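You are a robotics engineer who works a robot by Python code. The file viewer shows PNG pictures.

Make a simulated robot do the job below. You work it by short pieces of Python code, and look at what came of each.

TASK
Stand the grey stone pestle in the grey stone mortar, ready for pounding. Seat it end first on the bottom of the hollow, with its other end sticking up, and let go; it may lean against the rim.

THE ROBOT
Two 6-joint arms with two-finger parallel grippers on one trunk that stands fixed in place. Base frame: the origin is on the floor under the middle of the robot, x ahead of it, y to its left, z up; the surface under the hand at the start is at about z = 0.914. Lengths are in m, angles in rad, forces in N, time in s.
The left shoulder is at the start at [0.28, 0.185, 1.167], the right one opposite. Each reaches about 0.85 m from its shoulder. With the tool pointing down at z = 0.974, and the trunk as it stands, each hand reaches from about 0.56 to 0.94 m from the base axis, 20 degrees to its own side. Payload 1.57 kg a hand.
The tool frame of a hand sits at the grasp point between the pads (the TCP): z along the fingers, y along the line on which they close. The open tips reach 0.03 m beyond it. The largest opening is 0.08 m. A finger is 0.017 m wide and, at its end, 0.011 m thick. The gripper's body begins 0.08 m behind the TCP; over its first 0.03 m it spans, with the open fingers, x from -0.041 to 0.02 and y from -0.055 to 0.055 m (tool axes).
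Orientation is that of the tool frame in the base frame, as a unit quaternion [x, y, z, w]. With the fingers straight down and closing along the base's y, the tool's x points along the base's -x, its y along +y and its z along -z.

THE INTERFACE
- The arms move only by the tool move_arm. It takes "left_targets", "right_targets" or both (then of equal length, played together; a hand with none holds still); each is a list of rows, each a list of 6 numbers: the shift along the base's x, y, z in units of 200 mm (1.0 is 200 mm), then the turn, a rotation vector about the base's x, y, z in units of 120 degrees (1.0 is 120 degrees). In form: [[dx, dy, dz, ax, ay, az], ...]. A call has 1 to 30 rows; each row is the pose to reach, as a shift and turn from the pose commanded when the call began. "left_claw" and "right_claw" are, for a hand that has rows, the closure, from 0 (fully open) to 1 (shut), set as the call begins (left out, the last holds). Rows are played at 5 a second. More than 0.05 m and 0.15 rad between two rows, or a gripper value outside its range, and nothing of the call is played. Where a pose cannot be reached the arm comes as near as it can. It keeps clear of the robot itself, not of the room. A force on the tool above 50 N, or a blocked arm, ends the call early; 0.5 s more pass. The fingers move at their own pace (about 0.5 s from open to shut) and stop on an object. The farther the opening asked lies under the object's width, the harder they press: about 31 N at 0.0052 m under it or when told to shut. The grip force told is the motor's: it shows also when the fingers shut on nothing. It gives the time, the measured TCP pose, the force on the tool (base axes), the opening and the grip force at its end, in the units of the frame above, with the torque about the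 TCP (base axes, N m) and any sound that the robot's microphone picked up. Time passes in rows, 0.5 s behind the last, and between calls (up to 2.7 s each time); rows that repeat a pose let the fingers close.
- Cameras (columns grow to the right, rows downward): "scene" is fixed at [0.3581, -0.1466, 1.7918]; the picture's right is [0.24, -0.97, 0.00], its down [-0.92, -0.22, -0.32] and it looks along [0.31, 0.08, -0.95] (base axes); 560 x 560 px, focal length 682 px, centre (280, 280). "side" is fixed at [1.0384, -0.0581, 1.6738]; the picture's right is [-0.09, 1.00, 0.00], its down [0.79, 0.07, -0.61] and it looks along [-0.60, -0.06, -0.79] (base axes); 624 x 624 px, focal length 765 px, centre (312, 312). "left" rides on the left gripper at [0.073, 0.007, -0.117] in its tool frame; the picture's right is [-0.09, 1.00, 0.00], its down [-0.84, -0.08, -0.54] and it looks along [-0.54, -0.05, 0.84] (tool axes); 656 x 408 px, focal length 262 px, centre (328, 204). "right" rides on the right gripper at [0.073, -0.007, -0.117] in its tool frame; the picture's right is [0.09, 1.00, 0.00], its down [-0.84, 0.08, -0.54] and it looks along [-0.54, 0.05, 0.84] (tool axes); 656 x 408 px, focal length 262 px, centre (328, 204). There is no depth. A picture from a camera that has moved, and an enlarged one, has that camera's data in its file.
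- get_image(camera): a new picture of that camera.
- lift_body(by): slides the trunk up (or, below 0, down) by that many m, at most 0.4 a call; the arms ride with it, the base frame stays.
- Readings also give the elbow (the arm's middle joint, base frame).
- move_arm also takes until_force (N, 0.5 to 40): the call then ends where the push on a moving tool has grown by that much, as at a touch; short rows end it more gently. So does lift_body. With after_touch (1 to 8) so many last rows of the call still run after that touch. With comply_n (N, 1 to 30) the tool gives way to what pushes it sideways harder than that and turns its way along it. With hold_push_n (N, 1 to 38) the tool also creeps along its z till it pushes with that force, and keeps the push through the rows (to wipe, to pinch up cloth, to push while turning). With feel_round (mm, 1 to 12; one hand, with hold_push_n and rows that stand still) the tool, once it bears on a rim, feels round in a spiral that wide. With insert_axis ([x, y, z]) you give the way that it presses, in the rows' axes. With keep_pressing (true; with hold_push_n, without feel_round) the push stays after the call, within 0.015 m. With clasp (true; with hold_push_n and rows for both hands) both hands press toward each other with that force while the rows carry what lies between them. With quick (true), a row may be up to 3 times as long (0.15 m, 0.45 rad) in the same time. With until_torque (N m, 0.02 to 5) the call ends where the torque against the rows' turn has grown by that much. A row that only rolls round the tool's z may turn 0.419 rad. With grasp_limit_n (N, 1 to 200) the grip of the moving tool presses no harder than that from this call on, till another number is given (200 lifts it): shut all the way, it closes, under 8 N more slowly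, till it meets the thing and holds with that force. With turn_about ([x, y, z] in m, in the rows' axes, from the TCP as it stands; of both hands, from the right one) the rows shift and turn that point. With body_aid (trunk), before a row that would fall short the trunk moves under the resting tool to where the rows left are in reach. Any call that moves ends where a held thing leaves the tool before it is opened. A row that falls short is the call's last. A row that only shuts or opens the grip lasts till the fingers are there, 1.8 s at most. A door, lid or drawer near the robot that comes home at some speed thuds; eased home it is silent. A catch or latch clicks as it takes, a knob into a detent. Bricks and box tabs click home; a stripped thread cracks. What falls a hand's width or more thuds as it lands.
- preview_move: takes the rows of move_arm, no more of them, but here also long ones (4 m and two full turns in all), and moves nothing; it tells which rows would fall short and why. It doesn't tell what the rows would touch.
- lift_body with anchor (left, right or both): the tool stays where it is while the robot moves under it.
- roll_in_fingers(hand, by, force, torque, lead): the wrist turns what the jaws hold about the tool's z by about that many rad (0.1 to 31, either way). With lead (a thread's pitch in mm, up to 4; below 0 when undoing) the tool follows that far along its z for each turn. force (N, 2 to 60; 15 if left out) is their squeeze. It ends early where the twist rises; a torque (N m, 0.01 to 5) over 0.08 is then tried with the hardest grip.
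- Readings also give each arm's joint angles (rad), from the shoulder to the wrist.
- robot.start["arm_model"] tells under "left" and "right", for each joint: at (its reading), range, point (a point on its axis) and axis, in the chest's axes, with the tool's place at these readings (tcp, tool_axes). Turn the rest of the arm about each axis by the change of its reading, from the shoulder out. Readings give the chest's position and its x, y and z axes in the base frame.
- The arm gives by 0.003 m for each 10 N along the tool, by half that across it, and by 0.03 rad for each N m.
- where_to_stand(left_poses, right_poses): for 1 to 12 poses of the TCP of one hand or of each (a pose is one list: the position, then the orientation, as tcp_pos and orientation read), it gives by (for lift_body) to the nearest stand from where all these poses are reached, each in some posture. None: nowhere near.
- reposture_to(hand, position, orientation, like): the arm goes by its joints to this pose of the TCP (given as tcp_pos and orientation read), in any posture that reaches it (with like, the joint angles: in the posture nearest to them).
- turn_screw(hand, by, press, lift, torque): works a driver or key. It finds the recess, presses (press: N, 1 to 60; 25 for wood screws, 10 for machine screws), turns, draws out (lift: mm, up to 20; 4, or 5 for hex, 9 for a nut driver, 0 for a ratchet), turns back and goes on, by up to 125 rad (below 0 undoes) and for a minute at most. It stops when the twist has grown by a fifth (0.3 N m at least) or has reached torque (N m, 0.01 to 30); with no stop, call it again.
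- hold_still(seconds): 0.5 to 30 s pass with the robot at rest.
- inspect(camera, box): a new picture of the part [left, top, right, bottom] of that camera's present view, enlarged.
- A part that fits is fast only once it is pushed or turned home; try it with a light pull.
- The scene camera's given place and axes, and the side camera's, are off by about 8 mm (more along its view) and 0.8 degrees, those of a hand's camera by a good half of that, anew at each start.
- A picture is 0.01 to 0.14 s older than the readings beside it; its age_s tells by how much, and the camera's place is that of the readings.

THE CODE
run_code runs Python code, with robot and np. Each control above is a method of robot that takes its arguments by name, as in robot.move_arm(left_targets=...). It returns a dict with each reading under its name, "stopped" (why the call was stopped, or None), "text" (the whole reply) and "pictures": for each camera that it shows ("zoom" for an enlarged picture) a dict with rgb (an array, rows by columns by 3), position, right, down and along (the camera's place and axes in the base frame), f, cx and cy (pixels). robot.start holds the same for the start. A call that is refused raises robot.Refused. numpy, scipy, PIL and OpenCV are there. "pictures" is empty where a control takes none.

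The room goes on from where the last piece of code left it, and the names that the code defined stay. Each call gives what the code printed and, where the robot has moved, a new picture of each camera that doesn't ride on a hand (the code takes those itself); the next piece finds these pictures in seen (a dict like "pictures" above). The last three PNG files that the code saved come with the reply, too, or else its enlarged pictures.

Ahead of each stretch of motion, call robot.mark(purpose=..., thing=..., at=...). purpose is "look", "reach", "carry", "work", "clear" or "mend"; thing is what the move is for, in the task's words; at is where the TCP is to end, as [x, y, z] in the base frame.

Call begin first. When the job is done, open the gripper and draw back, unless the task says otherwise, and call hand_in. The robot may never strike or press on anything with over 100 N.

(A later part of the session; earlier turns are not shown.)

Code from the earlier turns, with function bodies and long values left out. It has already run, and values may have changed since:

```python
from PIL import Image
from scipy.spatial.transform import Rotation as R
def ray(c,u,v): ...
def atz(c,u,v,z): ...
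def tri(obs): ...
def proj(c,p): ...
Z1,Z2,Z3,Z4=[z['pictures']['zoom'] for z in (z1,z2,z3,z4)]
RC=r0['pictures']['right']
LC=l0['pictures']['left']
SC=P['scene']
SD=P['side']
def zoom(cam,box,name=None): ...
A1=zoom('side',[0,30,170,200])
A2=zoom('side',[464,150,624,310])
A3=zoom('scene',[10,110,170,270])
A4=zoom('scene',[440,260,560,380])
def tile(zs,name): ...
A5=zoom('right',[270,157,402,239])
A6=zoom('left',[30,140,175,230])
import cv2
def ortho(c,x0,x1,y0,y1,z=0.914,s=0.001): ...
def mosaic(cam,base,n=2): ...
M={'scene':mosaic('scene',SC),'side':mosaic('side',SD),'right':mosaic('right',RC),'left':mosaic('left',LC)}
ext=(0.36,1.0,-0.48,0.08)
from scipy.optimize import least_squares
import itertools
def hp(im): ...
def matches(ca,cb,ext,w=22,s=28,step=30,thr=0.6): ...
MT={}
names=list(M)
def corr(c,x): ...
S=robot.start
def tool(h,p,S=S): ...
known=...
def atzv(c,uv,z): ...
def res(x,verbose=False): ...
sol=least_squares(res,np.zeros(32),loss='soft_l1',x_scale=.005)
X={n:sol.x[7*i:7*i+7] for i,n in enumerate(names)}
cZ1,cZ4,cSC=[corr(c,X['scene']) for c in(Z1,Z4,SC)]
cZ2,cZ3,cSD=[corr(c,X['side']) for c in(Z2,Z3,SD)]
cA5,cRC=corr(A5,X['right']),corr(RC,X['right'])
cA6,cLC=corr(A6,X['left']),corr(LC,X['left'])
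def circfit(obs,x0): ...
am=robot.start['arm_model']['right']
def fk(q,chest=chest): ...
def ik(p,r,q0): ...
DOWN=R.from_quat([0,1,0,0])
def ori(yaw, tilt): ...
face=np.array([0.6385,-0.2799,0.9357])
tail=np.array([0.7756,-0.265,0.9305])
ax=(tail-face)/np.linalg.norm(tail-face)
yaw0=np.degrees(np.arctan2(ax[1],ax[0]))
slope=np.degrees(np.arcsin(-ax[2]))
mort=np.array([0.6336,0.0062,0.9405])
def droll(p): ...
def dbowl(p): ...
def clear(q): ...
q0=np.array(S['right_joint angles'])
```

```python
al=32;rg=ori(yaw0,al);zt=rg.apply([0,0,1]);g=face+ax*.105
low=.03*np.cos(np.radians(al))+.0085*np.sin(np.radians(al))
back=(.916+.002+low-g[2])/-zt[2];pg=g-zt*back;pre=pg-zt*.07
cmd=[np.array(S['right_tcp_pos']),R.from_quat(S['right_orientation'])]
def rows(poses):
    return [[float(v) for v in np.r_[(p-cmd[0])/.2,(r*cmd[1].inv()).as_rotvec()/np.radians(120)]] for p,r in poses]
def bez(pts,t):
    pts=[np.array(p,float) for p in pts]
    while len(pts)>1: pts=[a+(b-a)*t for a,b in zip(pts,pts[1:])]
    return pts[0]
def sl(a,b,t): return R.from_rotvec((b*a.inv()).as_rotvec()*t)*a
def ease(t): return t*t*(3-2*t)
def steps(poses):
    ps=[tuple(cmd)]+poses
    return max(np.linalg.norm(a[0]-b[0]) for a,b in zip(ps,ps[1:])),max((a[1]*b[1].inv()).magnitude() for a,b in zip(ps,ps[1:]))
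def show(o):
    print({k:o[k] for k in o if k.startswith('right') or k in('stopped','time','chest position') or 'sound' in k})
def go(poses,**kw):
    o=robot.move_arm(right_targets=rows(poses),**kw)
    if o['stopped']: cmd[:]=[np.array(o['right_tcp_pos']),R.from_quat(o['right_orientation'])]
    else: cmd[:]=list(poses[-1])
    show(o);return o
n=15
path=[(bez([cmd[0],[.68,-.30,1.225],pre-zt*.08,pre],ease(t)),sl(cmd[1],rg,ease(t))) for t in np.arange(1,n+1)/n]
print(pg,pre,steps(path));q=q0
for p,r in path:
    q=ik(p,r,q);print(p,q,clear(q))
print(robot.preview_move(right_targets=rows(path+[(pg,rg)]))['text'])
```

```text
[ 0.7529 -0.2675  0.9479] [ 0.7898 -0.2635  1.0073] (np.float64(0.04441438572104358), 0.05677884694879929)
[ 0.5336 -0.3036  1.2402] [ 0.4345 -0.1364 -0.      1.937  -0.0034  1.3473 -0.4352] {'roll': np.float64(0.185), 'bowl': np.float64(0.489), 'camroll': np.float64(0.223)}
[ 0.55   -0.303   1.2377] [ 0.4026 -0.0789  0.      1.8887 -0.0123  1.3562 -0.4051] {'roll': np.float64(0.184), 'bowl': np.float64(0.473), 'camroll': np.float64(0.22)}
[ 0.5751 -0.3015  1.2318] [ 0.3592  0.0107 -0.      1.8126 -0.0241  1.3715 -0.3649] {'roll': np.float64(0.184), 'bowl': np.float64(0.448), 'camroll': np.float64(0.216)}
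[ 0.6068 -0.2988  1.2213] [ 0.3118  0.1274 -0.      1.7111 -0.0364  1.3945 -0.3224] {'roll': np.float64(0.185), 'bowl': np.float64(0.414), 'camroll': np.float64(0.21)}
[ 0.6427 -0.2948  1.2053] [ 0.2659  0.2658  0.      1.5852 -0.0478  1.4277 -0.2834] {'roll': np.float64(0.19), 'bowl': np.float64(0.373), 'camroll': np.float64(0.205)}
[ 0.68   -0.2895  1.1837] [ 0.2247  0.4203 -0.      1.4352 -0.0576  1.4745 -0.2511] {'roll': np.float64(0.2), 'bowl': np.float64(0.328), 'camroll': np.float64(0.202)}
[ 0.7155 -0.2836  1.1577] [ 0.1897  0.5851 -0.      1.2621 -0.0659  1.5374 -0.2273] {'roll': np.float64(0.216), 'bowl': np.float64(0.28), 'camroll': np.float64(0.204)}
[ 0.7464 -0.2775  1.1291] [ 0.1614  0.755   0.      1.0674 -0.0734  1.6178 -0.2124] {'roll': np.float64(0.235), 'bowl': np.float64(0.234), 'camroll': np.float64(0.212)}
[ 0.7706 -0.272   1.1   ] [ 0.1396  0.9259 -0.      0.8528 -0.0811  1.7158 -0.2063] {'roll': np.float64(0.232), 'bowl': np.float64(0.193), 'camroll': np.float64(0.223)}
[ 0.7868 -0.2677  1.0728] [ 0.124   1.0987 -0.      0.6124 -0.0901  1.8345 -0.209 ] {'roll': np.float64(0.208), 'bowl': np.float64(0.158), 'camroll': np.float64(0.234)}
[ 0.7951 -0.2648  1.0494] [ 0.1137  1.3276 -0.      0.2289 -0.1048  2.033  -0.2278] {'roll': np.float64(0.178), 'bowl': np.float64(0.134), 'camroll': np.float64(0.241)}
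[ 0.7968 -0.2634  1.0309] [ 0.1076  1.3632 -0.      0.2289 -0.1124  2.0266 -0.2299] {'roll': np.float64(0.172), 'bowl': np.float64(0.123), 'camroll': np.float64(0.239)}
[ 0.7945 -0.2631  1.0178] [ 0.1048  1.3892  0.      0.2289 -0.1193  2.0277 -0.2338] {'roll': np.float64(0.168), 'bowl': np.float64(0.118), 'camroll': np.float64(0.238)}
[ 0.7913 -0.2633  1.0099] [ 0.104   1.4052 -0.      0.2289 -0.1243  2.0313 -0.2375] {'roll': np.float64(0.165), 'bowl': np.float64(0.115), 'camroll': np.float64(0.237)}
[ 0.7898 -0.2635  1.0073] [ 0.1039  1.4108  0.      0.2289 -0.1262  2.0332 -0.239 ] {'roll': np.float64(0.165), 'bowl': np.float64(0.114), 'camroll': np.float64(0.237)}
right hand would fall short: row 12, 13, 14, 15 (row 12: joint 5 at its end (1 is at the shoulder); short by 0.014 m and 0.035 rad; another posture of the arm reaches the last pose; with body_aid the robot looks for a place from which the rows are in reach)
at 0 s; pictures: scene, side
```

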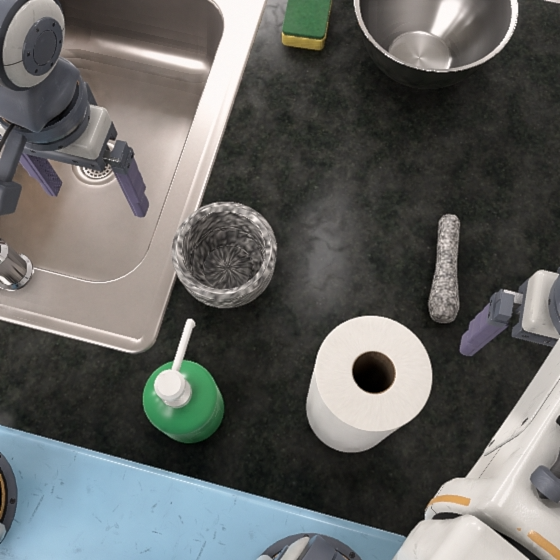

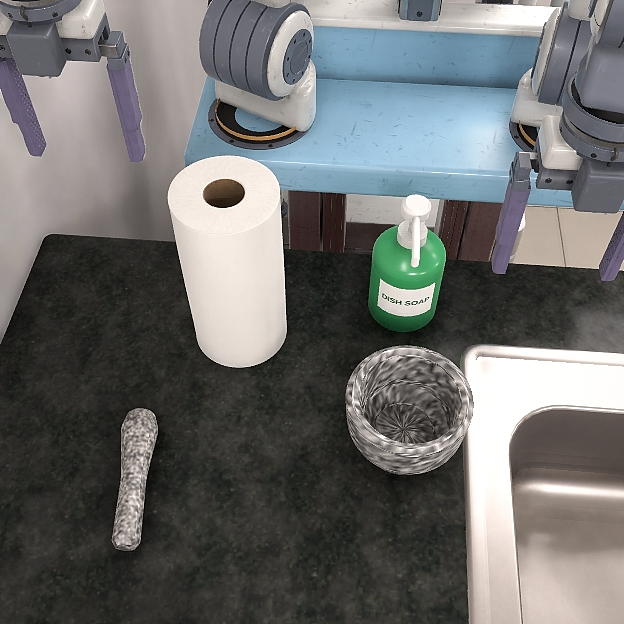

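```python
al=30;rg=ori(yaw0,al);zt=rg.apply([0,0,1]);g=face+ax*.105
low=.03*np.cos(np.radians(al))+.0085*np.sin(np.radians(al))
back=(.916+.002+low-g[2])/-zt[2];pg=g-zt*back;pre=pg+[0,0,.05]
path=[(bez([cmd[0],[.67,-.30,1.22],pre+[0,0,.10],pre],ease(t)),sl(cmd[1],rg,ease(t))) for t in np.arange(1,n+1)/n]
print(pg,pre,steps(path));q=q0
for p,r in path:
    q=ik(p,r,q);print(p,q)
pv=robot.preview_move(right_targets=rows(path+[(pg,rg)]))['text'];print(pv)
if 'would fall short' not in pv:
    robot.mark(purpose='reach',thing='grey stone pestle',at=[float(v) for v in pg])
    o=go(path)
    r1=robot.get_image(camera='right')['pictures']['right']
    Image.fromarray(r1['rgb']).resize((1312,816),Image.LANCZOS).save('r1.png')
```

```text
[ 0.7523 -0.2675  0.9482] [ 0.7523 -0.2675  0.9982] (np.float64(0.036275903510183255), 0.053362924498497256)
[ 0.5332 -0.3036  1.2401] [ 0.4352 -0.1377  0.      1.9389 -0.0032  1.3463 -0.436 ]
[ 0.5481 -0.3031  1.2372] [ 0.4058 -0.0849 -0.      1.8965 -0.0116  1.3528 -0.4084]
[ 0.5702 -0.3018  1.2312] [ 0.3662 -0.0047 -0.      1.8318 -0.023   1.3642 -0.3721]
[ 0.597  -0.2995  1.2213] [ 0.3235  0.0962  0.      1.7499 -0.0353  1.3808 -0.3341]
[ 0.6259 -0.2961  1.2064] [ 0.2822  0.2114  0.      1.6558 -0.0471  1.4023 -0.2989]
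[ 0.6547 -0.2918  1.1867] [ 0.2448  0.3352  0.      1.5537 -0.0579  1.4283 -0.269 ]
[ 0.6813 -0.2868  1.1626] [ 0.2124  0.4627 -0.      1.4475 -0.0673  1.4579 -0.2451]
[ 0.7043 -0.2817  1.1353] [ 0.1853  0.589   0.      1.3408 -0.0757  1.4903 -0.2274]
[ 0.7227 -0.2769  1.1066] [ 0.1637  0.7098  0.      1.2372 -0.0833  1.5242 -0.2153]
[ 0.7361 -0.273   1.0783] [ 0.1472  0.8207  0.      1.1408 -0.0904  1.5579 -0.2083]
[ 0.7448 -0.2702  1.0522] [ 0.1355  0.9176 -0.      1.0562 -0.0972  1.5892 -0.2052]
[ 0.7496 -0.2685  1.03  ] [ 0.1277  0.997  -0.      0.9872 -0.1034  1.6157 -0.2049]
[ 0.7517 -0.2678  1.0129] [ 0.1232  1.0559 -0.      0.9369 -0.1087  1.6356 -0.2062]
[ 0.7522 -0.2676  1.0021] [ 0.1209  1.0926 -0.      0.9065 -0.1125  1.6478 -0.2076]
[ 0.7523 -0.2675  0.9982] [ 0.1202  1.1053  0.      0.8961 -0.1139  1.652  -0.2082]
every row is in reach
{'stopped': None, 'time': 3.6, 'right_tcp_pos': [0.7513, -0.2666, 0.9971], 'right_orientation': [-0.051, 0.964, -0.013, -0.26], 'right_wrist_force': [0.7, 0.2, 0.1], 'right_ft_torque': [0.01, -0.03, 0.02], 'right_grip_width': 0.0799, 'right_finger_force': 0.1, 'right_joint angles': [0.119, 1.107, 0.0, 0.901, -0.113, 1.651, -0.204], 'right_elbow': [0.5871, -0.2202, 1.2839], "right joints allow a turn about the tool's z of": [3.142, -2.793], 'chest position': [0.2791, 0.0004, 1.1665]}
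at 4 s; pictures: scene, side, r1.png
```

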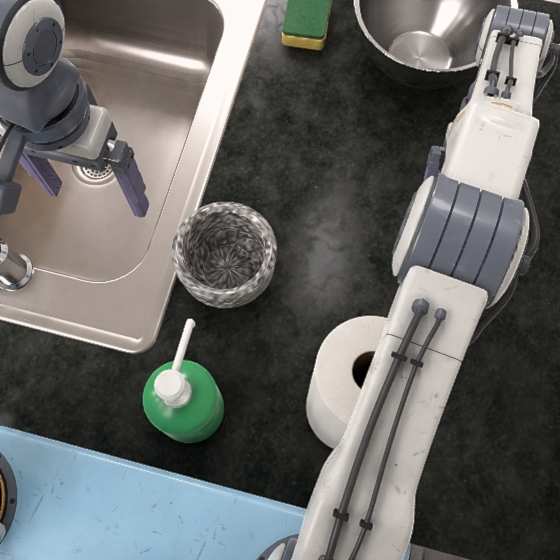

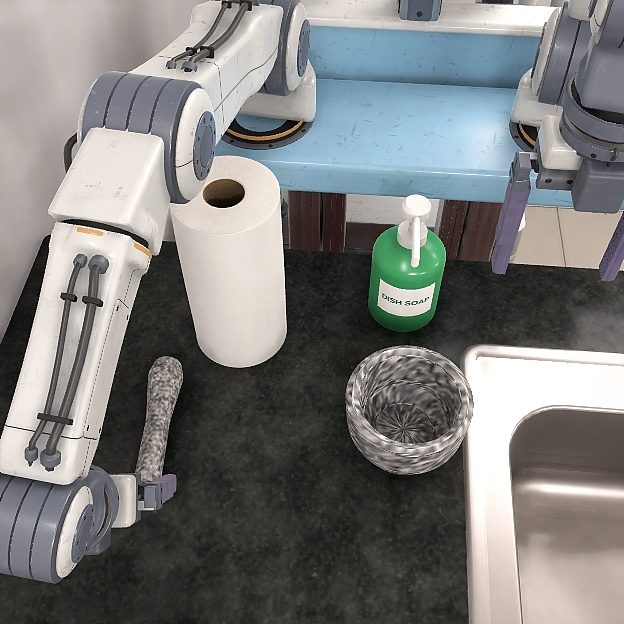

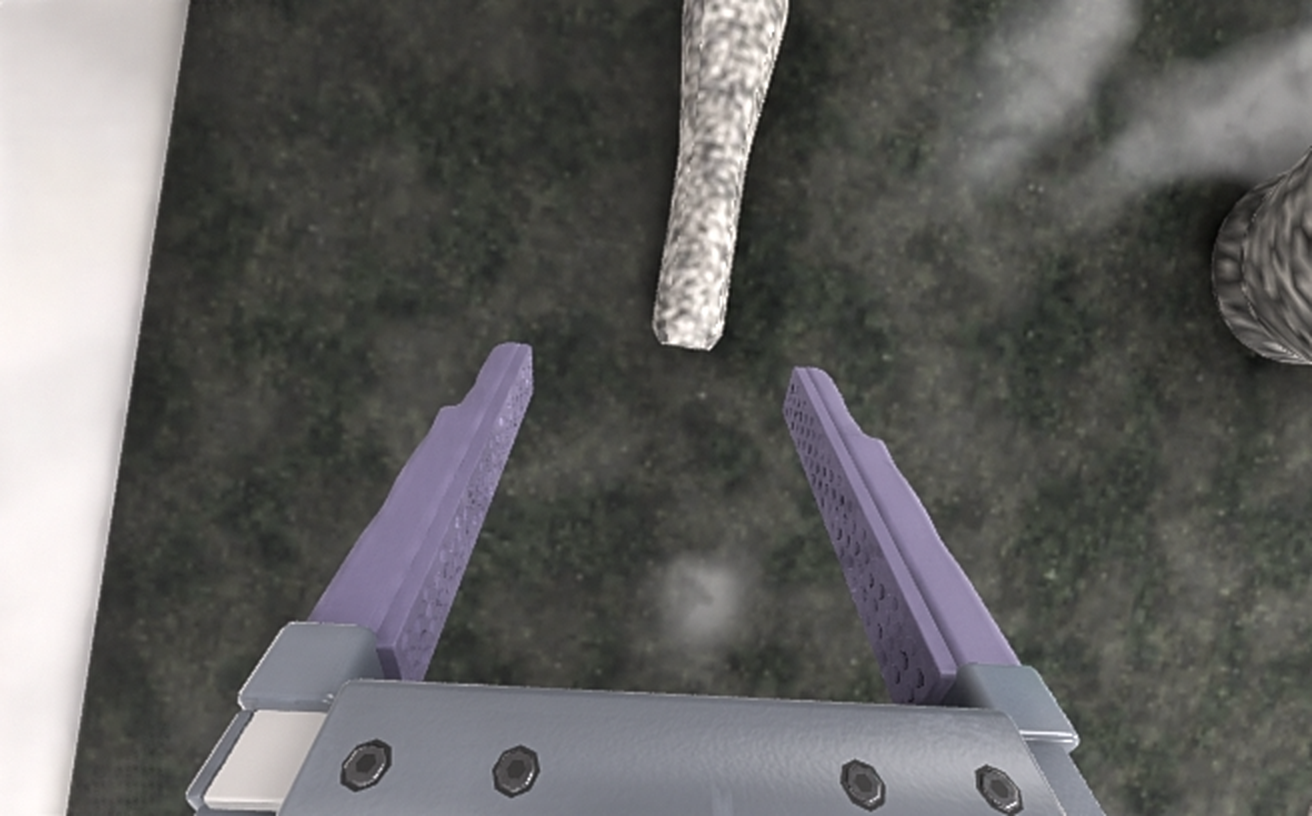

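```python
print(o['text'])
B1=zoom('side',[80,340,240,500]);B2=zoom('left',[20,95,165,185]);B3=zoom('right',[210,0,510,187])
tile([B1,B2],'a.png');tile([B3],'b.png')
l1=robot.get_image(camera='left')['pictures']['left'];Image.fromarray(l1['rgb']).resize((1312,816),Image.LANCZOS).save('l1.png')
```

```text
time: 3.6
left_tcp_pos: [0.5955, 0.1116, 1.1978]
left_orientation: [0.0, 1.0, 0.0, 0.001]
left_wrist_force: [-0.2, 0.6, 0.4]
left_ft_torque: [-0.02, 0.02, -0.01]
left_grip_width: 0.0801
left_finger_force: 0.0
left_joint angles: [-0.222, 0.01, 0.0, 1.929, 0.0, 1.203, 0.222]
left_elbow: [0.3166, 0.1768, 1.4955]
right_tcp_pos: [0.7513, -0.2666, 0.9971]
right_orientation: [-0.051, 0.964, -0.013, -0.26]
right_wrist_force: [0.7, 0.2, 0.1]
right_ft_torque: [0.01, -0.03, 0.02]
right_grip_width: 0.0799
right_finger_force: 0.1
right_joint angles: [0.119, 1.107, 0.0, 0.901, -0.113, 1.651, -0.204]
right_elbow: [0.5871, -0.2202, 1.2839]
right joints allow a turn about the tool's z of: [3.142, -2.793]
trunk travel left (down, up): [-0.762, 0.228]
chest position: [0.2791, 0.0004, 1.1665]
chest axes: [[1.0, 0.0, 0.0], [0.0, 1.0, 0.0], [0.0, 0.0, 1.0]]
[(624, 624, 3), (408, 656, 3)]
[(408, 656, 3)]
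at 4 s; pictures: a.png, b.png, l1.png
```

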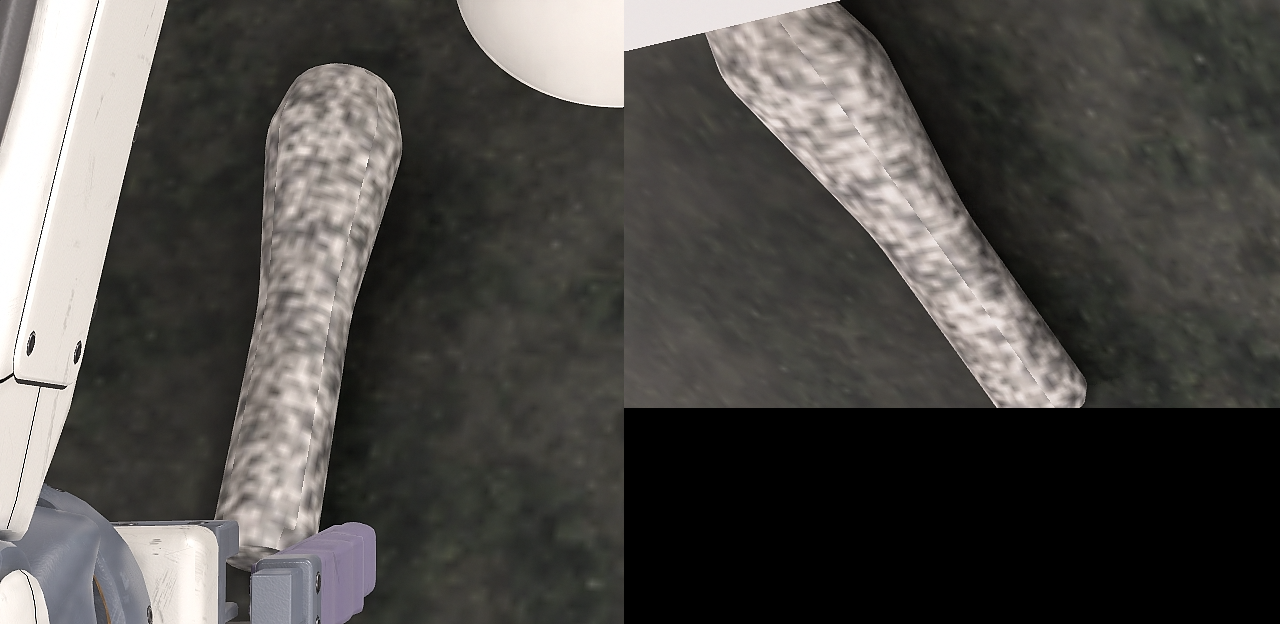

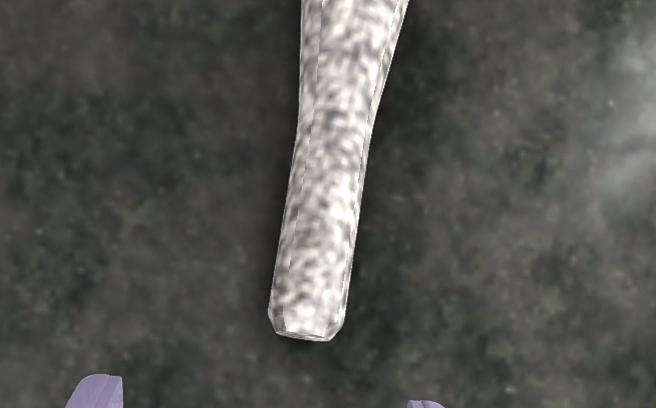

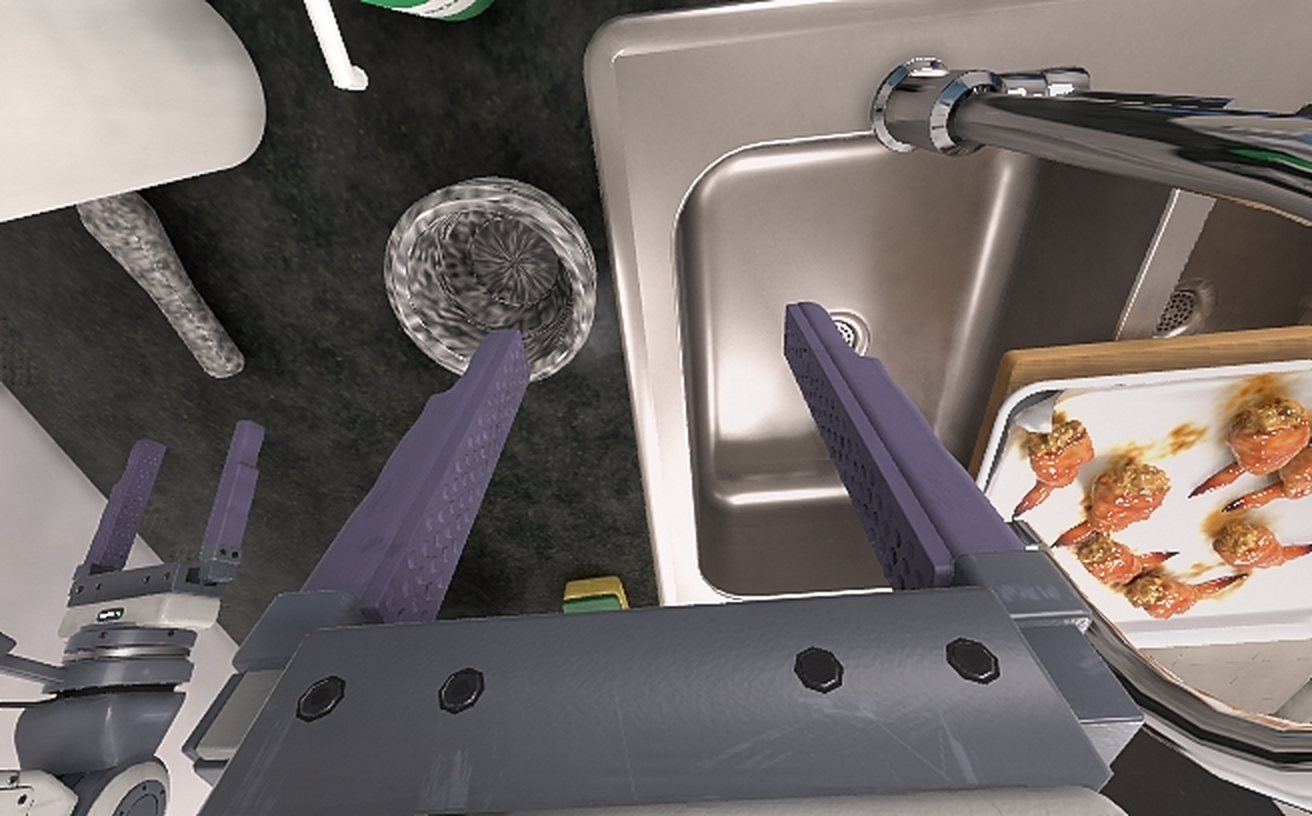

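```python
def corrR(c,o):
    d=R.from_quat(o['right_orientation'])*R.from_quat(S['right_orientation']).inv();x=X['right']
    return corr(c,np.r_[d.apply(x[:3]),d.apply(x[3:6]),x[6]])
cB1,cB2,cB3=corr(B1,X['side']),corr(B2,X['left']),corrR(B3,o)
h,e=tri([(cB1,334,145),(cB2,803-624,63)]);print(h,e,atz(cB1,334,145,.9355))
t,e=tri([(cB3,307.5,319),(cB2,1042-624,398),(cB1,266,532)]);print(t,e,atz(cB3,307.5,319,.9312))
print('neck',tri([(cB3,335,130),(cB2,912-624,212),(cB1,306,305)]),atz(cB3,335,130,.9335),atz(cB3,356,0,.9345))
print(np.degrees(np.arctan2(*(t-h)[[1,0]])),np.linalg.norm(t-h))
# check the counter height with the near picture
cr1=corrR(r1,o);cM={k:corr(M[k],X[k]) for k in M}
m=np.array(matches(cr1,cM['scene'],(0.56,0.95,-0.48,-0.05),step=20));print(len(m))
for z in(.912,.914,.916,.918):
    e=(atzv(cr1,m[:,0],z)-atzv(cM['scene'],m[:,1],z))[:,:2];print(z,np.median(e,0),np.median(abs(e-np.median(e,0)),0))
```

```text
[ 0.5797 -0.268   0.9271] [0.0026, 0.0026] [ 0.5873 -0.2636  0.9355]
[ 0.701  -0.2587  0.9272] [0.0032, 0.0022, 0.004] [ 0.6995 -0.2568  0.9312]
neck (array([ 0.6307, -0.2625,  0.9272]), [0.0033, 0.0042, 0.0046]) [ 0.633  -0.2598  0.9335] [ 0.5885 -0.2611  0.9345]
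4.399056694259199 0.12159772470545423
31
0.912 [-0.0006  0.0016] [0.0005 0.0007]
0.914 [-0.0001  0.0008] [0.0003 0.0004]
0.916 [0.0004 0.    ] [0.0002 0.0002]
0.918 [ 0.0009 -0.0006] [0.0004 0.0002]
at 4 s; pictures: none, as the robot has not moved
```

```python
print(atz(cB2,803-624,63,.9355),atz(cB2,1042-624,398,.9312),atz(cB1,266,532,.9312),atz(cB1,306,305,.9335))
print({k:v for k,v in B2.items() if k!='rgb'},{k:v for k,v in A6.items() if k!='rgb'})
C1=zoom('side',[80,340,240,500]);C2=zoom('left',[0,90,164,192]);C3=zoom('right',[210,0,510,187])
tile([C1,C2],'a.png');tile([B3,C3],'b.png')
```

```text
[ 0.5773 -0.2626  0.9355] [ 0.6981 -0.257   0.9312] [ 0.707  -0.258   0.9312] [ 0.6392 -0.2612  0.9335]
{'position': array([0.5216, 0.1205, 1.3153]), 'right': array([ 0.0929,  0.9957, -0.0002]), 'down': array([ 0.8365, -0.0779,  0.5425]), 'along': array([ 0.5401, -0.0506, -0.8401]), 'f': 1184.8, 'cx': 1393.4, 'cy': 493.5, 'age_s': 0.045} {'position': array([0.5214, 0.1206, 1.3154]), 'right': array([ 0.0929,  0.9957, -0.0002]), 'down': array([ 0.8364, -0.0779,  0.5426]), 'along': array([ 0.5402, -0.0506, -0.84  ]), 'f': 1184.8, 'cx': 1348.2, 'cy': 290.0, 'age_s': 0.03}
[(624, 624, 3), (408, 656, 3)]
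[(408, 656, 3), (408, 656, 3)]
at 4 s; pictures: a.png, b.png
```

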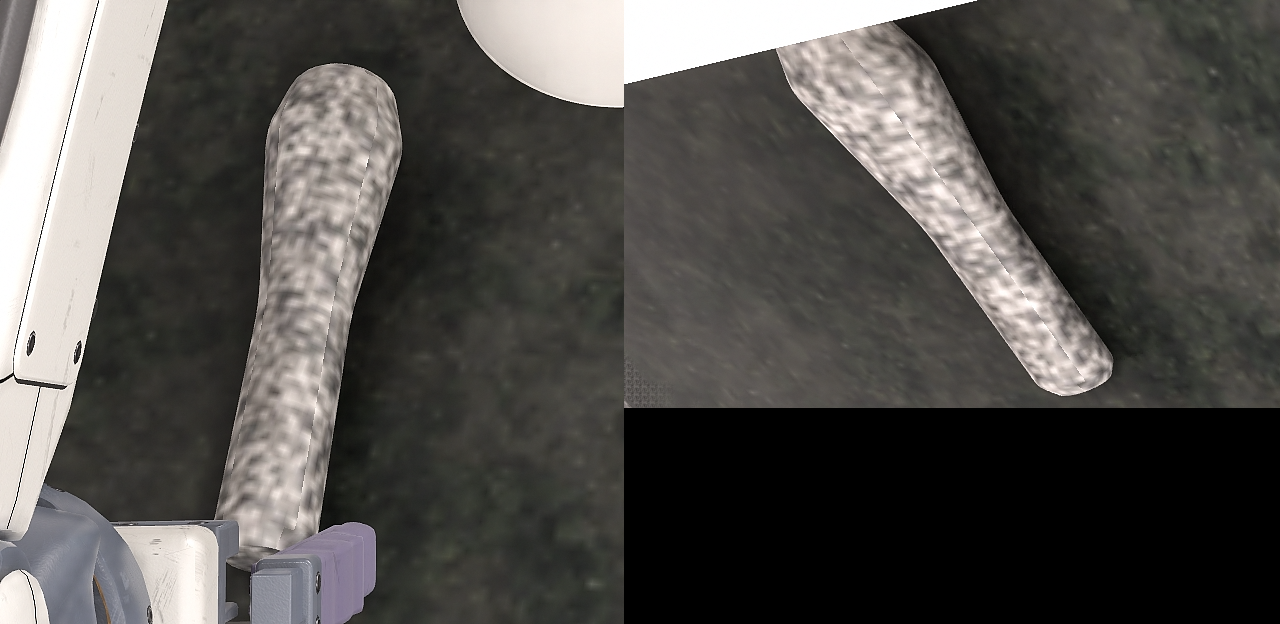

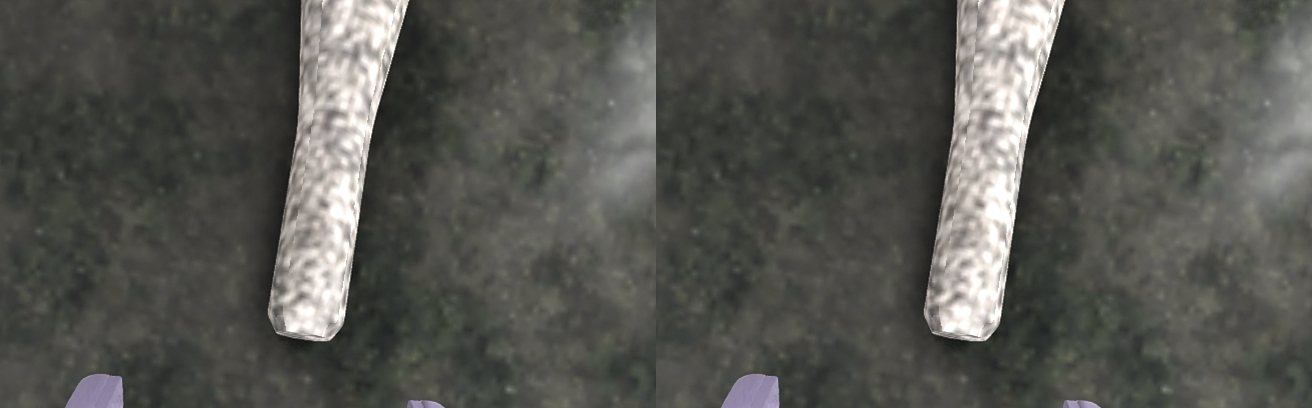

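```python
prof=[(0,.0148),(.0175,.0200),(.072,.0135),(.138,.0145),(.1435,.0108)]
def draw(c,f,a,col=(255,0,0)):
    im=c['rgb'].copy();u=np.cross(a,[0.3,0.9,0.1]);u/=np.linalg.norm(u);v=np.cross(a,u)
    for s,r in prof:
        pts=np.array([proj(c,f+a*s+r*(u*np.cos(t)+v*np.sin(t))) for t in np.linspace(0,2*np.pi,40)])
        cv2.polylines(im,[np.round(pts*8).astype('i4')],True,col,1,cv2.LINE_AA,3)
    return dict(rgb=im)
print({k:v for k,v in C1.items() if k!='rgb'})
cC1,cC2,cC3=corr(C1,X['side']),corr(C2,X['left']),corrR(C3,o)
t=np.array([.6992,-.2569,.9308]);h=np.array([.5785,-.2626,.9353]);a2=(t-h)/np.linalg.norm(t-h);f2=t-a2*.138
tile([draw(cC1,f2,a2),draw(cC2,f2,a2),draw(cC3,f2,a2)],'a.png')
tile([draw(cZ2,face,ax),draw(cA6,face,ax),draw(cZ1,face,ax)],'b.png')
for nm,c in(('side',corr(seen['side'],X['side'])),('sidezoom',cC1),('left',corr(l1,X['left'])),('leftzoom',cC2),('rz',cC3)):
    m=np.array(matches(c,cM['scene'],(0.45,0.95,-0.48,-0.05),step=15))
    if len(m):
        e=(atzv(c,m[:,0],.916)-atzv(cM['scene'],m[:,1],.916))[:,:2];print(nm,len(m),np.median(e,0),np.median(abs(e-np.median(e,0)),0))
```

```text
{'position': array([ 1.0384, -0.0581,  1.6738]), 'right': array([-0.0905,  0.9959,  0.    ]), 'down': array([ 0.7911,  0.0719, -0.6074]), 'along': array([-0.6049, -0.055 , -0.7944]), 'f': 2983.1, 'cx': 904.8, 'cy': -109.2, 'age_s': 0.082}
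[(624, 624, 3), (408, 656, 3), (408, 656, 3)]
[(624, 624, 3), (408, 656, 3), (560, 560, 3)]
side 54 [-0.0004  0.0001] [0.0001 0.    ]
sidezoom 3 [-0.      0.0001] [0.0003 0.0001]
left 86 [ 0.0001 -0.0002] [0.0001 0.0001]
leftzoom 5 [0.0006 0.0002] [0.0005 0.0001]
rz 10 [0.0003 0.0001] [0.0005 0.0001]
at 4 s; pictures: a.png, b.png
```

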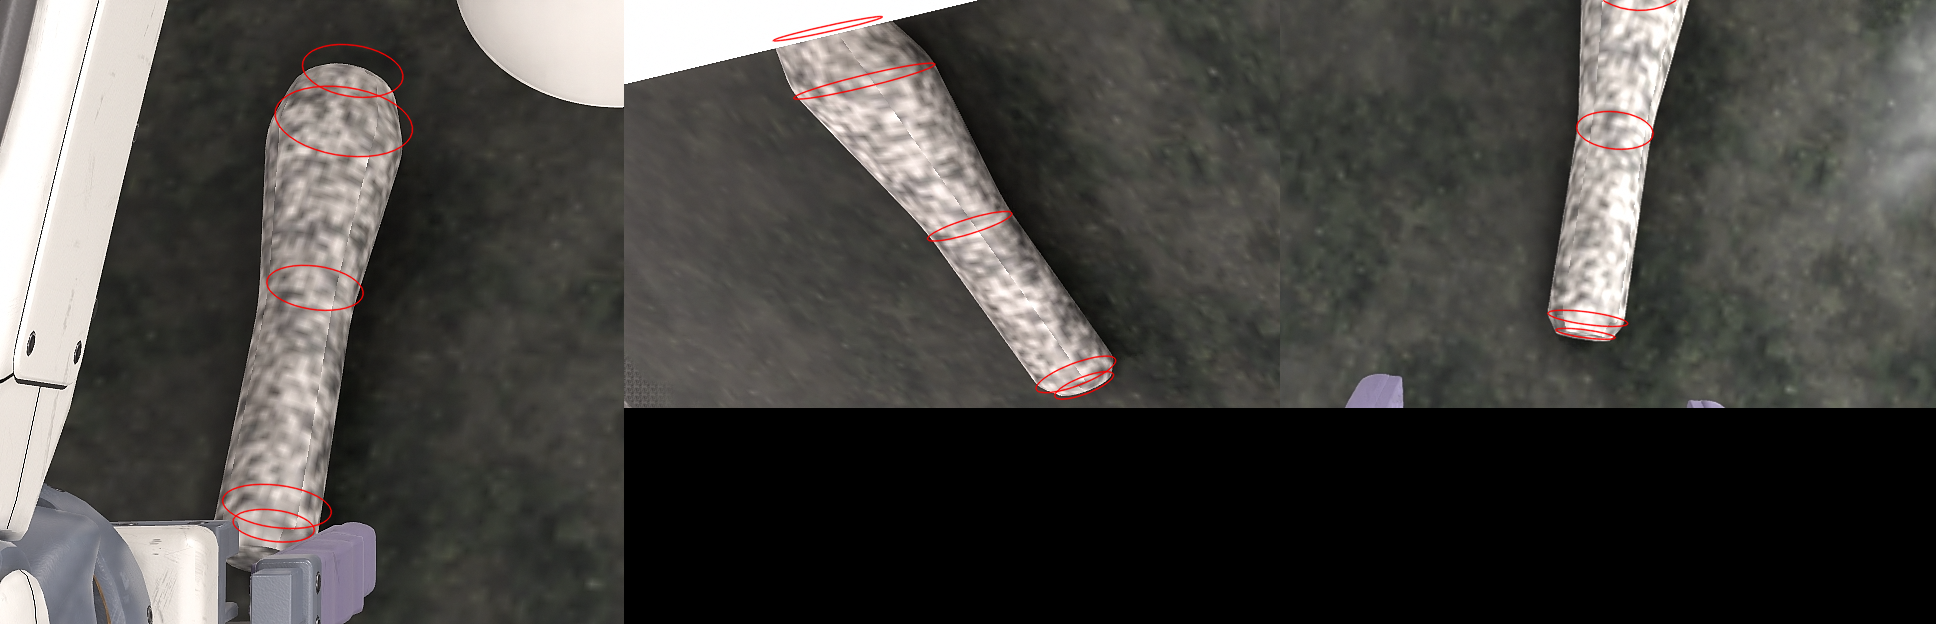

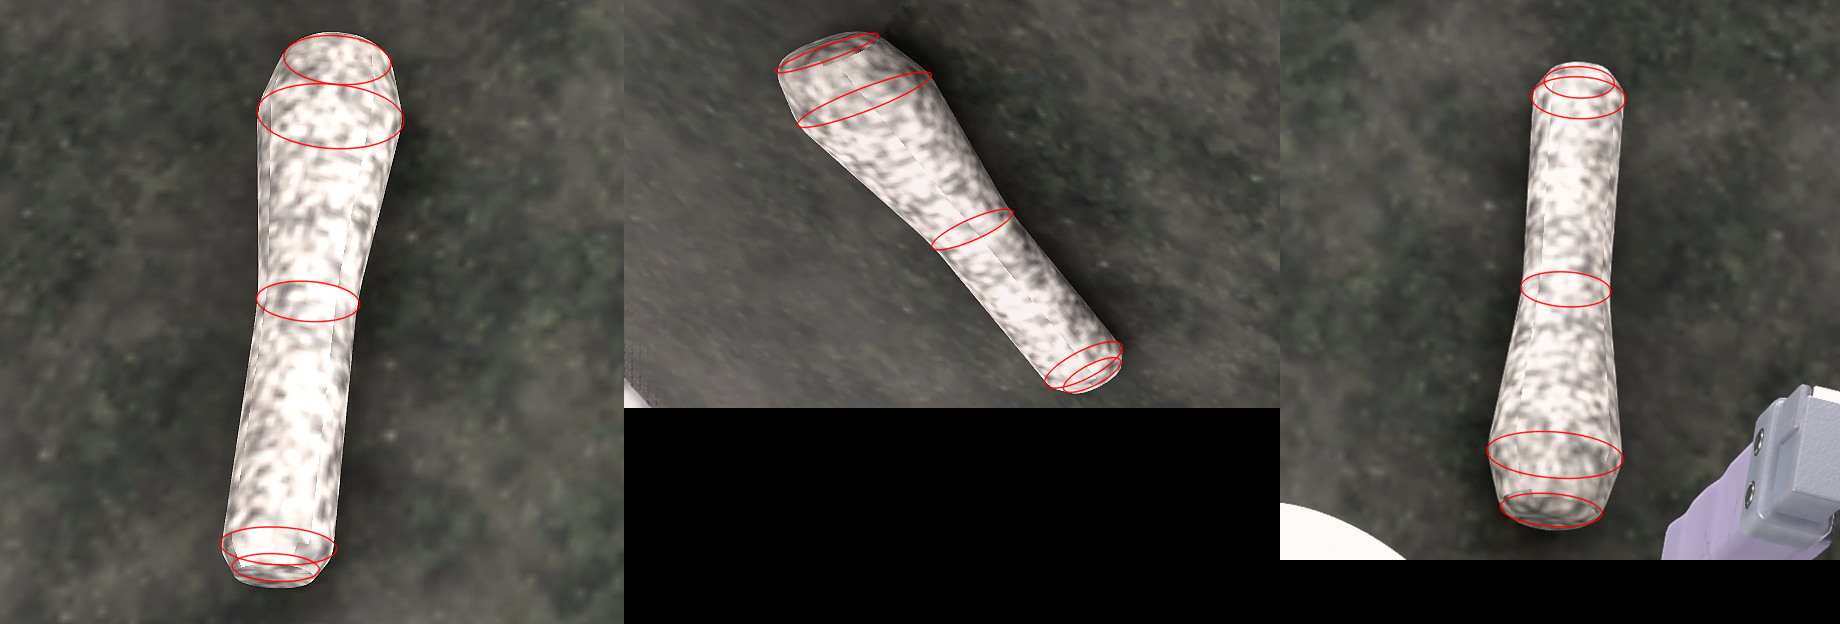

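```python
print([c['age_s'] for c in(B1,C1,B2,C2,B3,C3,r1)])
o=robot.hold_still(seconds=0.5);show(o)
C1=zoom('side',[80,320,240,480]);C2=zoom('left',[0,90,164,192]);C3=zoom('right',[210,0,510,187])
cC1,cC2,cC3=corr(C1,X['side']),corr(C2,X['left']),corrR(C3,o)
tile([draw(cC1,f2,a2),draw(cC2,f2,a2),draw(cC3,f2,a2)],'a.png')
```

```text
[0.082, 0.082, 0.045, 0.045, 0.047, 0.047, 0.044]
{'stopped': None, 'time': 4.2, 'right_tcp_pos': [0.7514, -0.2667, 0.9971], 'right_orientation': [-0.051, 0.964, -0.013, -0.26], 'right_wrist_force': [0.9, -0.8, 0.2], 'right_mean force': [-0.07, -0.38, -0.1], 'right_ft_torque': [0.02, 0.02, -0.02], 'right_grip_width': 0.0799, 'right_finger_force': 0.1, 'right_joint angles': [0.119, 1.105, 0.0, 0.902, -0.113, 1.649, -0.204], 'right_elbow': [0.5871, -0.2202, 1.2839], 'chest position': [0.2792, 0.0004, 1.1665]}
[(624, 624, 3), (408, 656, 3), (408, 656, 3)]
at 4 s; pictures: scene, side, a.png
```

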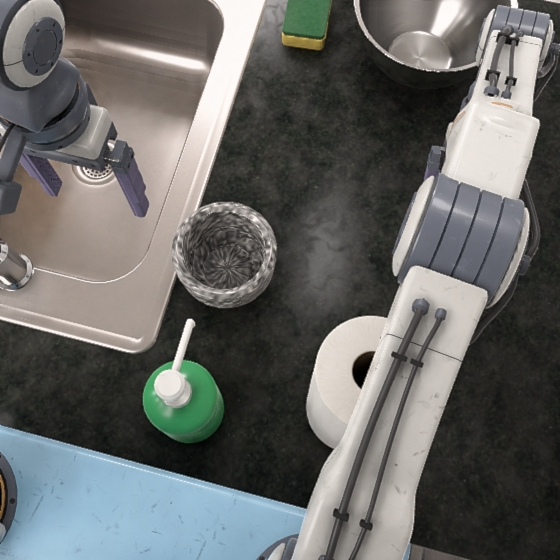

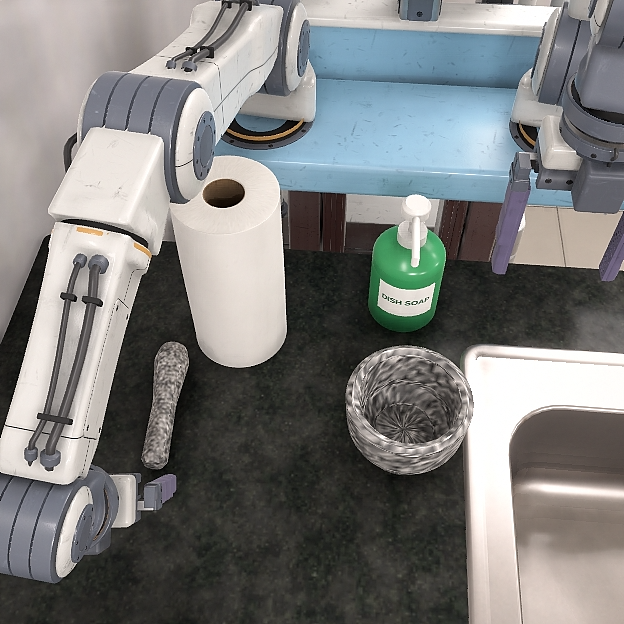

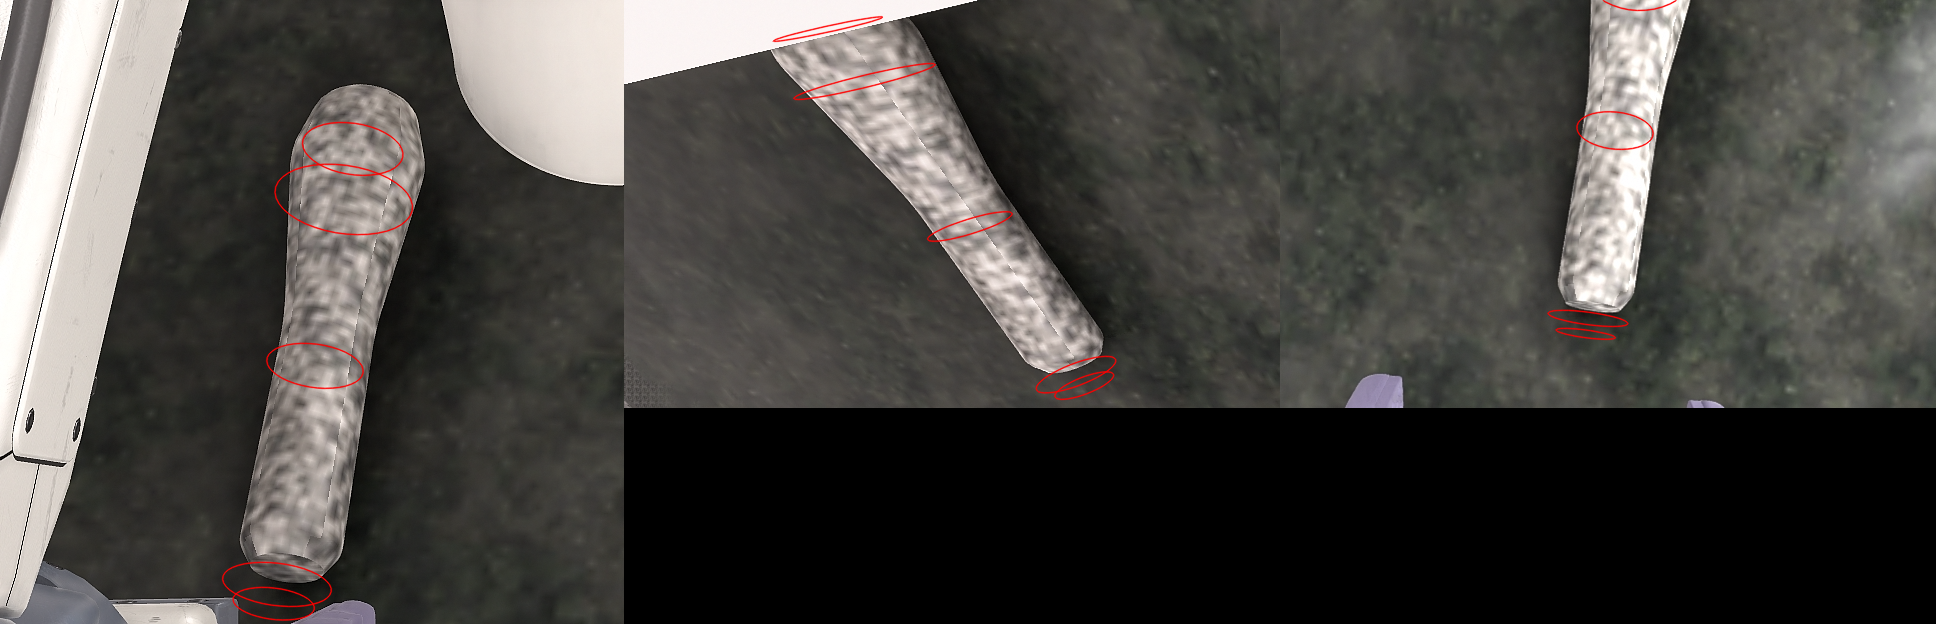

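```python
t,e=tri([(cC3,1597-1280,290),(cC2,1063-624,350),(cC1,292,542)]);print(t,e)
print(atz(cC3,1597-1280,290,.931),atz(cC2,1063-624,350,.931),atz(cC1,292,542,.931))
h=atz(cC1,357,166,.9355);print(h)
a2=(t-h)/np.linalg.norm(t-h);f2=h-a2*.0175;print(a2,np.linalg.norm(t-h),f2)
tile([draw(cC1,f2,a2),draw(cC2,f2,a2),draw(cC3,f2,a2)],'a.png')
yaw0=np.degrees(np.arctan2(a2[1],a2[0]));slope=np.degrees(np.arcsin(-a2[2]));print(yaw0,slope)
for al in(30,35,40):
    rg=ori(yaw0,al);zt=rg.apply([0,0,1]);g=f2+a2*.105
    low=.03*np.cos(np.radians(al))+.0085*np.sin(np.radians(al))
    back=(.916+.002+low-g[2])/-zt[2];pg=g-zt*back
    qg=ik(pg,rg,np.array(o['right_joint angles']));pts=fk(qg)[2]
    print(al,pg,back,qg,clear(qg),'upper arm',min(droll(pts[1]+(pts[3]-pts[1])*s) for s in np.linspace(0,1,20)))
pts=fk(np.array(o['right_joint angles']))[2];print('now upper arm',min(droll(pts[1]+(pts[3]-pts[1])*s) for s in np.linspace(0,1,20)))
```

```text
[ 0.6879 -0.2553  0.9319] [0.0009, 0.0002, 0.0008]
[ 0.6886 -0.2554  0.931 ] [ 0.6881 -0.2561  0.931 ] [ 0.6866 -0.2554  0.931 ]
[ 0.5671 -0.2609  0.9355]
[ 0.9984  0.047  -0.03  ] 0.12096606124481267 [ 0.5496 -0.2618  0.936 ]
[(624, 624, 3), (408, 656, 3), (408, 656, 3)]
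2.694710446179943 1.7189059482464317
30 [ 0.6633 -0.2564  0.9482] 0.017730909532863794 [ 0.133   0.9153 -0.      1.5064 -0.0948  1.2378 -0.1254] {'roll': np.float64(0.157), 'bowl': np.float64(0.185), 'camroll': np.float64(0.119)} upper arm 0.1042603224760378
35 [ 0.6647 -0.2563  0.9474] 0.01779232208891658 [ 0.1268  0.982  -0.      1.4045 -0.1016  1.36   -0.1217] {'roll': np.float64(0.164), 'bowl': np.float64(0.165), 'camroll': np.float64(0.131)} upper arm 0.09508720957552726
40 [ 0.6658 -0.2563  0.9464] 0.017713964342311483 [ 0.1214  1.0524 -0.      1.2989 -0.1084  1.482  -0.12  ] {'roll': np.float64(0.164), 'bowl': np.float64(0.144), 'camroll': np.float64(0.143)} upper arm 0.0852656647527942
now upper arm 0.077975133775268
at 4 s; pictures: a.png
```

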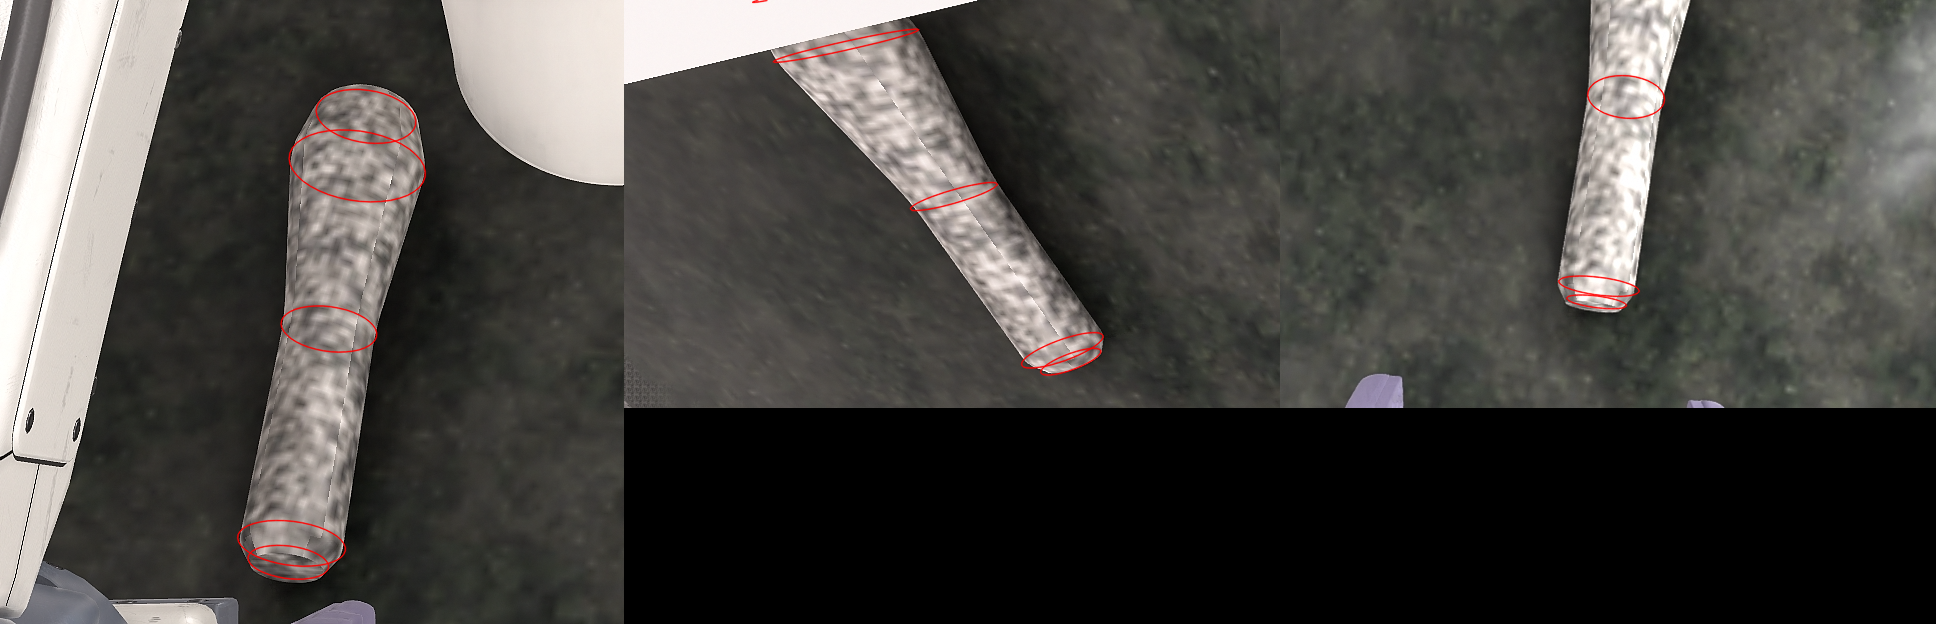

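```python
al=35;rg=ori(yaw0,al);zt=rg.apply([0,0,1]);g=f2+a2*.105
low=.03*np.cos(np.radians(al))+.0085*np.sin(np.radians(al))
back=(.916+.0025+low-g[2])/-zt[2];pg=g-zt*back
n=8
path=[(bez([cmd[0],pg+[.012,0,.04],pg],ease(t)),sl(cmd[1],rg,ease(t))) for t in np.arange(1,n+1)/n]
print(pg,steps(path))
robot.mark(purpose='reach',thing='grey stone pestle',at=[float(v) for v in pg])
o=go(path)
r2=robot.get_image(camera='right')['pictures']['right']
C2=zoom('left',[0,90,164,192]);cC2=corr(C2,X['left'])
tile([draw(corrR(r2,o),f2,a2),draw(cC2,f2,a2)],'a.png')
```

```text
[ 0.665  -0.2563  0.9479] (np.float64(0.0202848815680218), 0.01956919474925504)
{'stopped': None, 'time': 6.2, 'right_tcp_pos': [0.6638, -0.2559, 0.9477], 'right_orientation': [-0.023, 0.953, -0.007, -0.301], 'right_wrist_force': [0.8, -1.3, -0.3], 'right_ft_torque': [-0.01, 0.06, 0.0], 'right_grip_width': 0.0799, 'right_finger_force': 0.1, 'right_joint angles': [0.126, 0.981, 0.0, 1.408, -0.099, 1.358, -0.12], 'right_elbow': [0.5718, -0.2194, 1.3226], "right joints allow a turn about the tool's z of": [3.142, -2.793], 'chest position': [0.2792, 0.0004, 1.1665]}
[(408, 656, 3), (408, 656, 3)]
at 6 s; pictures: scene, side, a.png
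```

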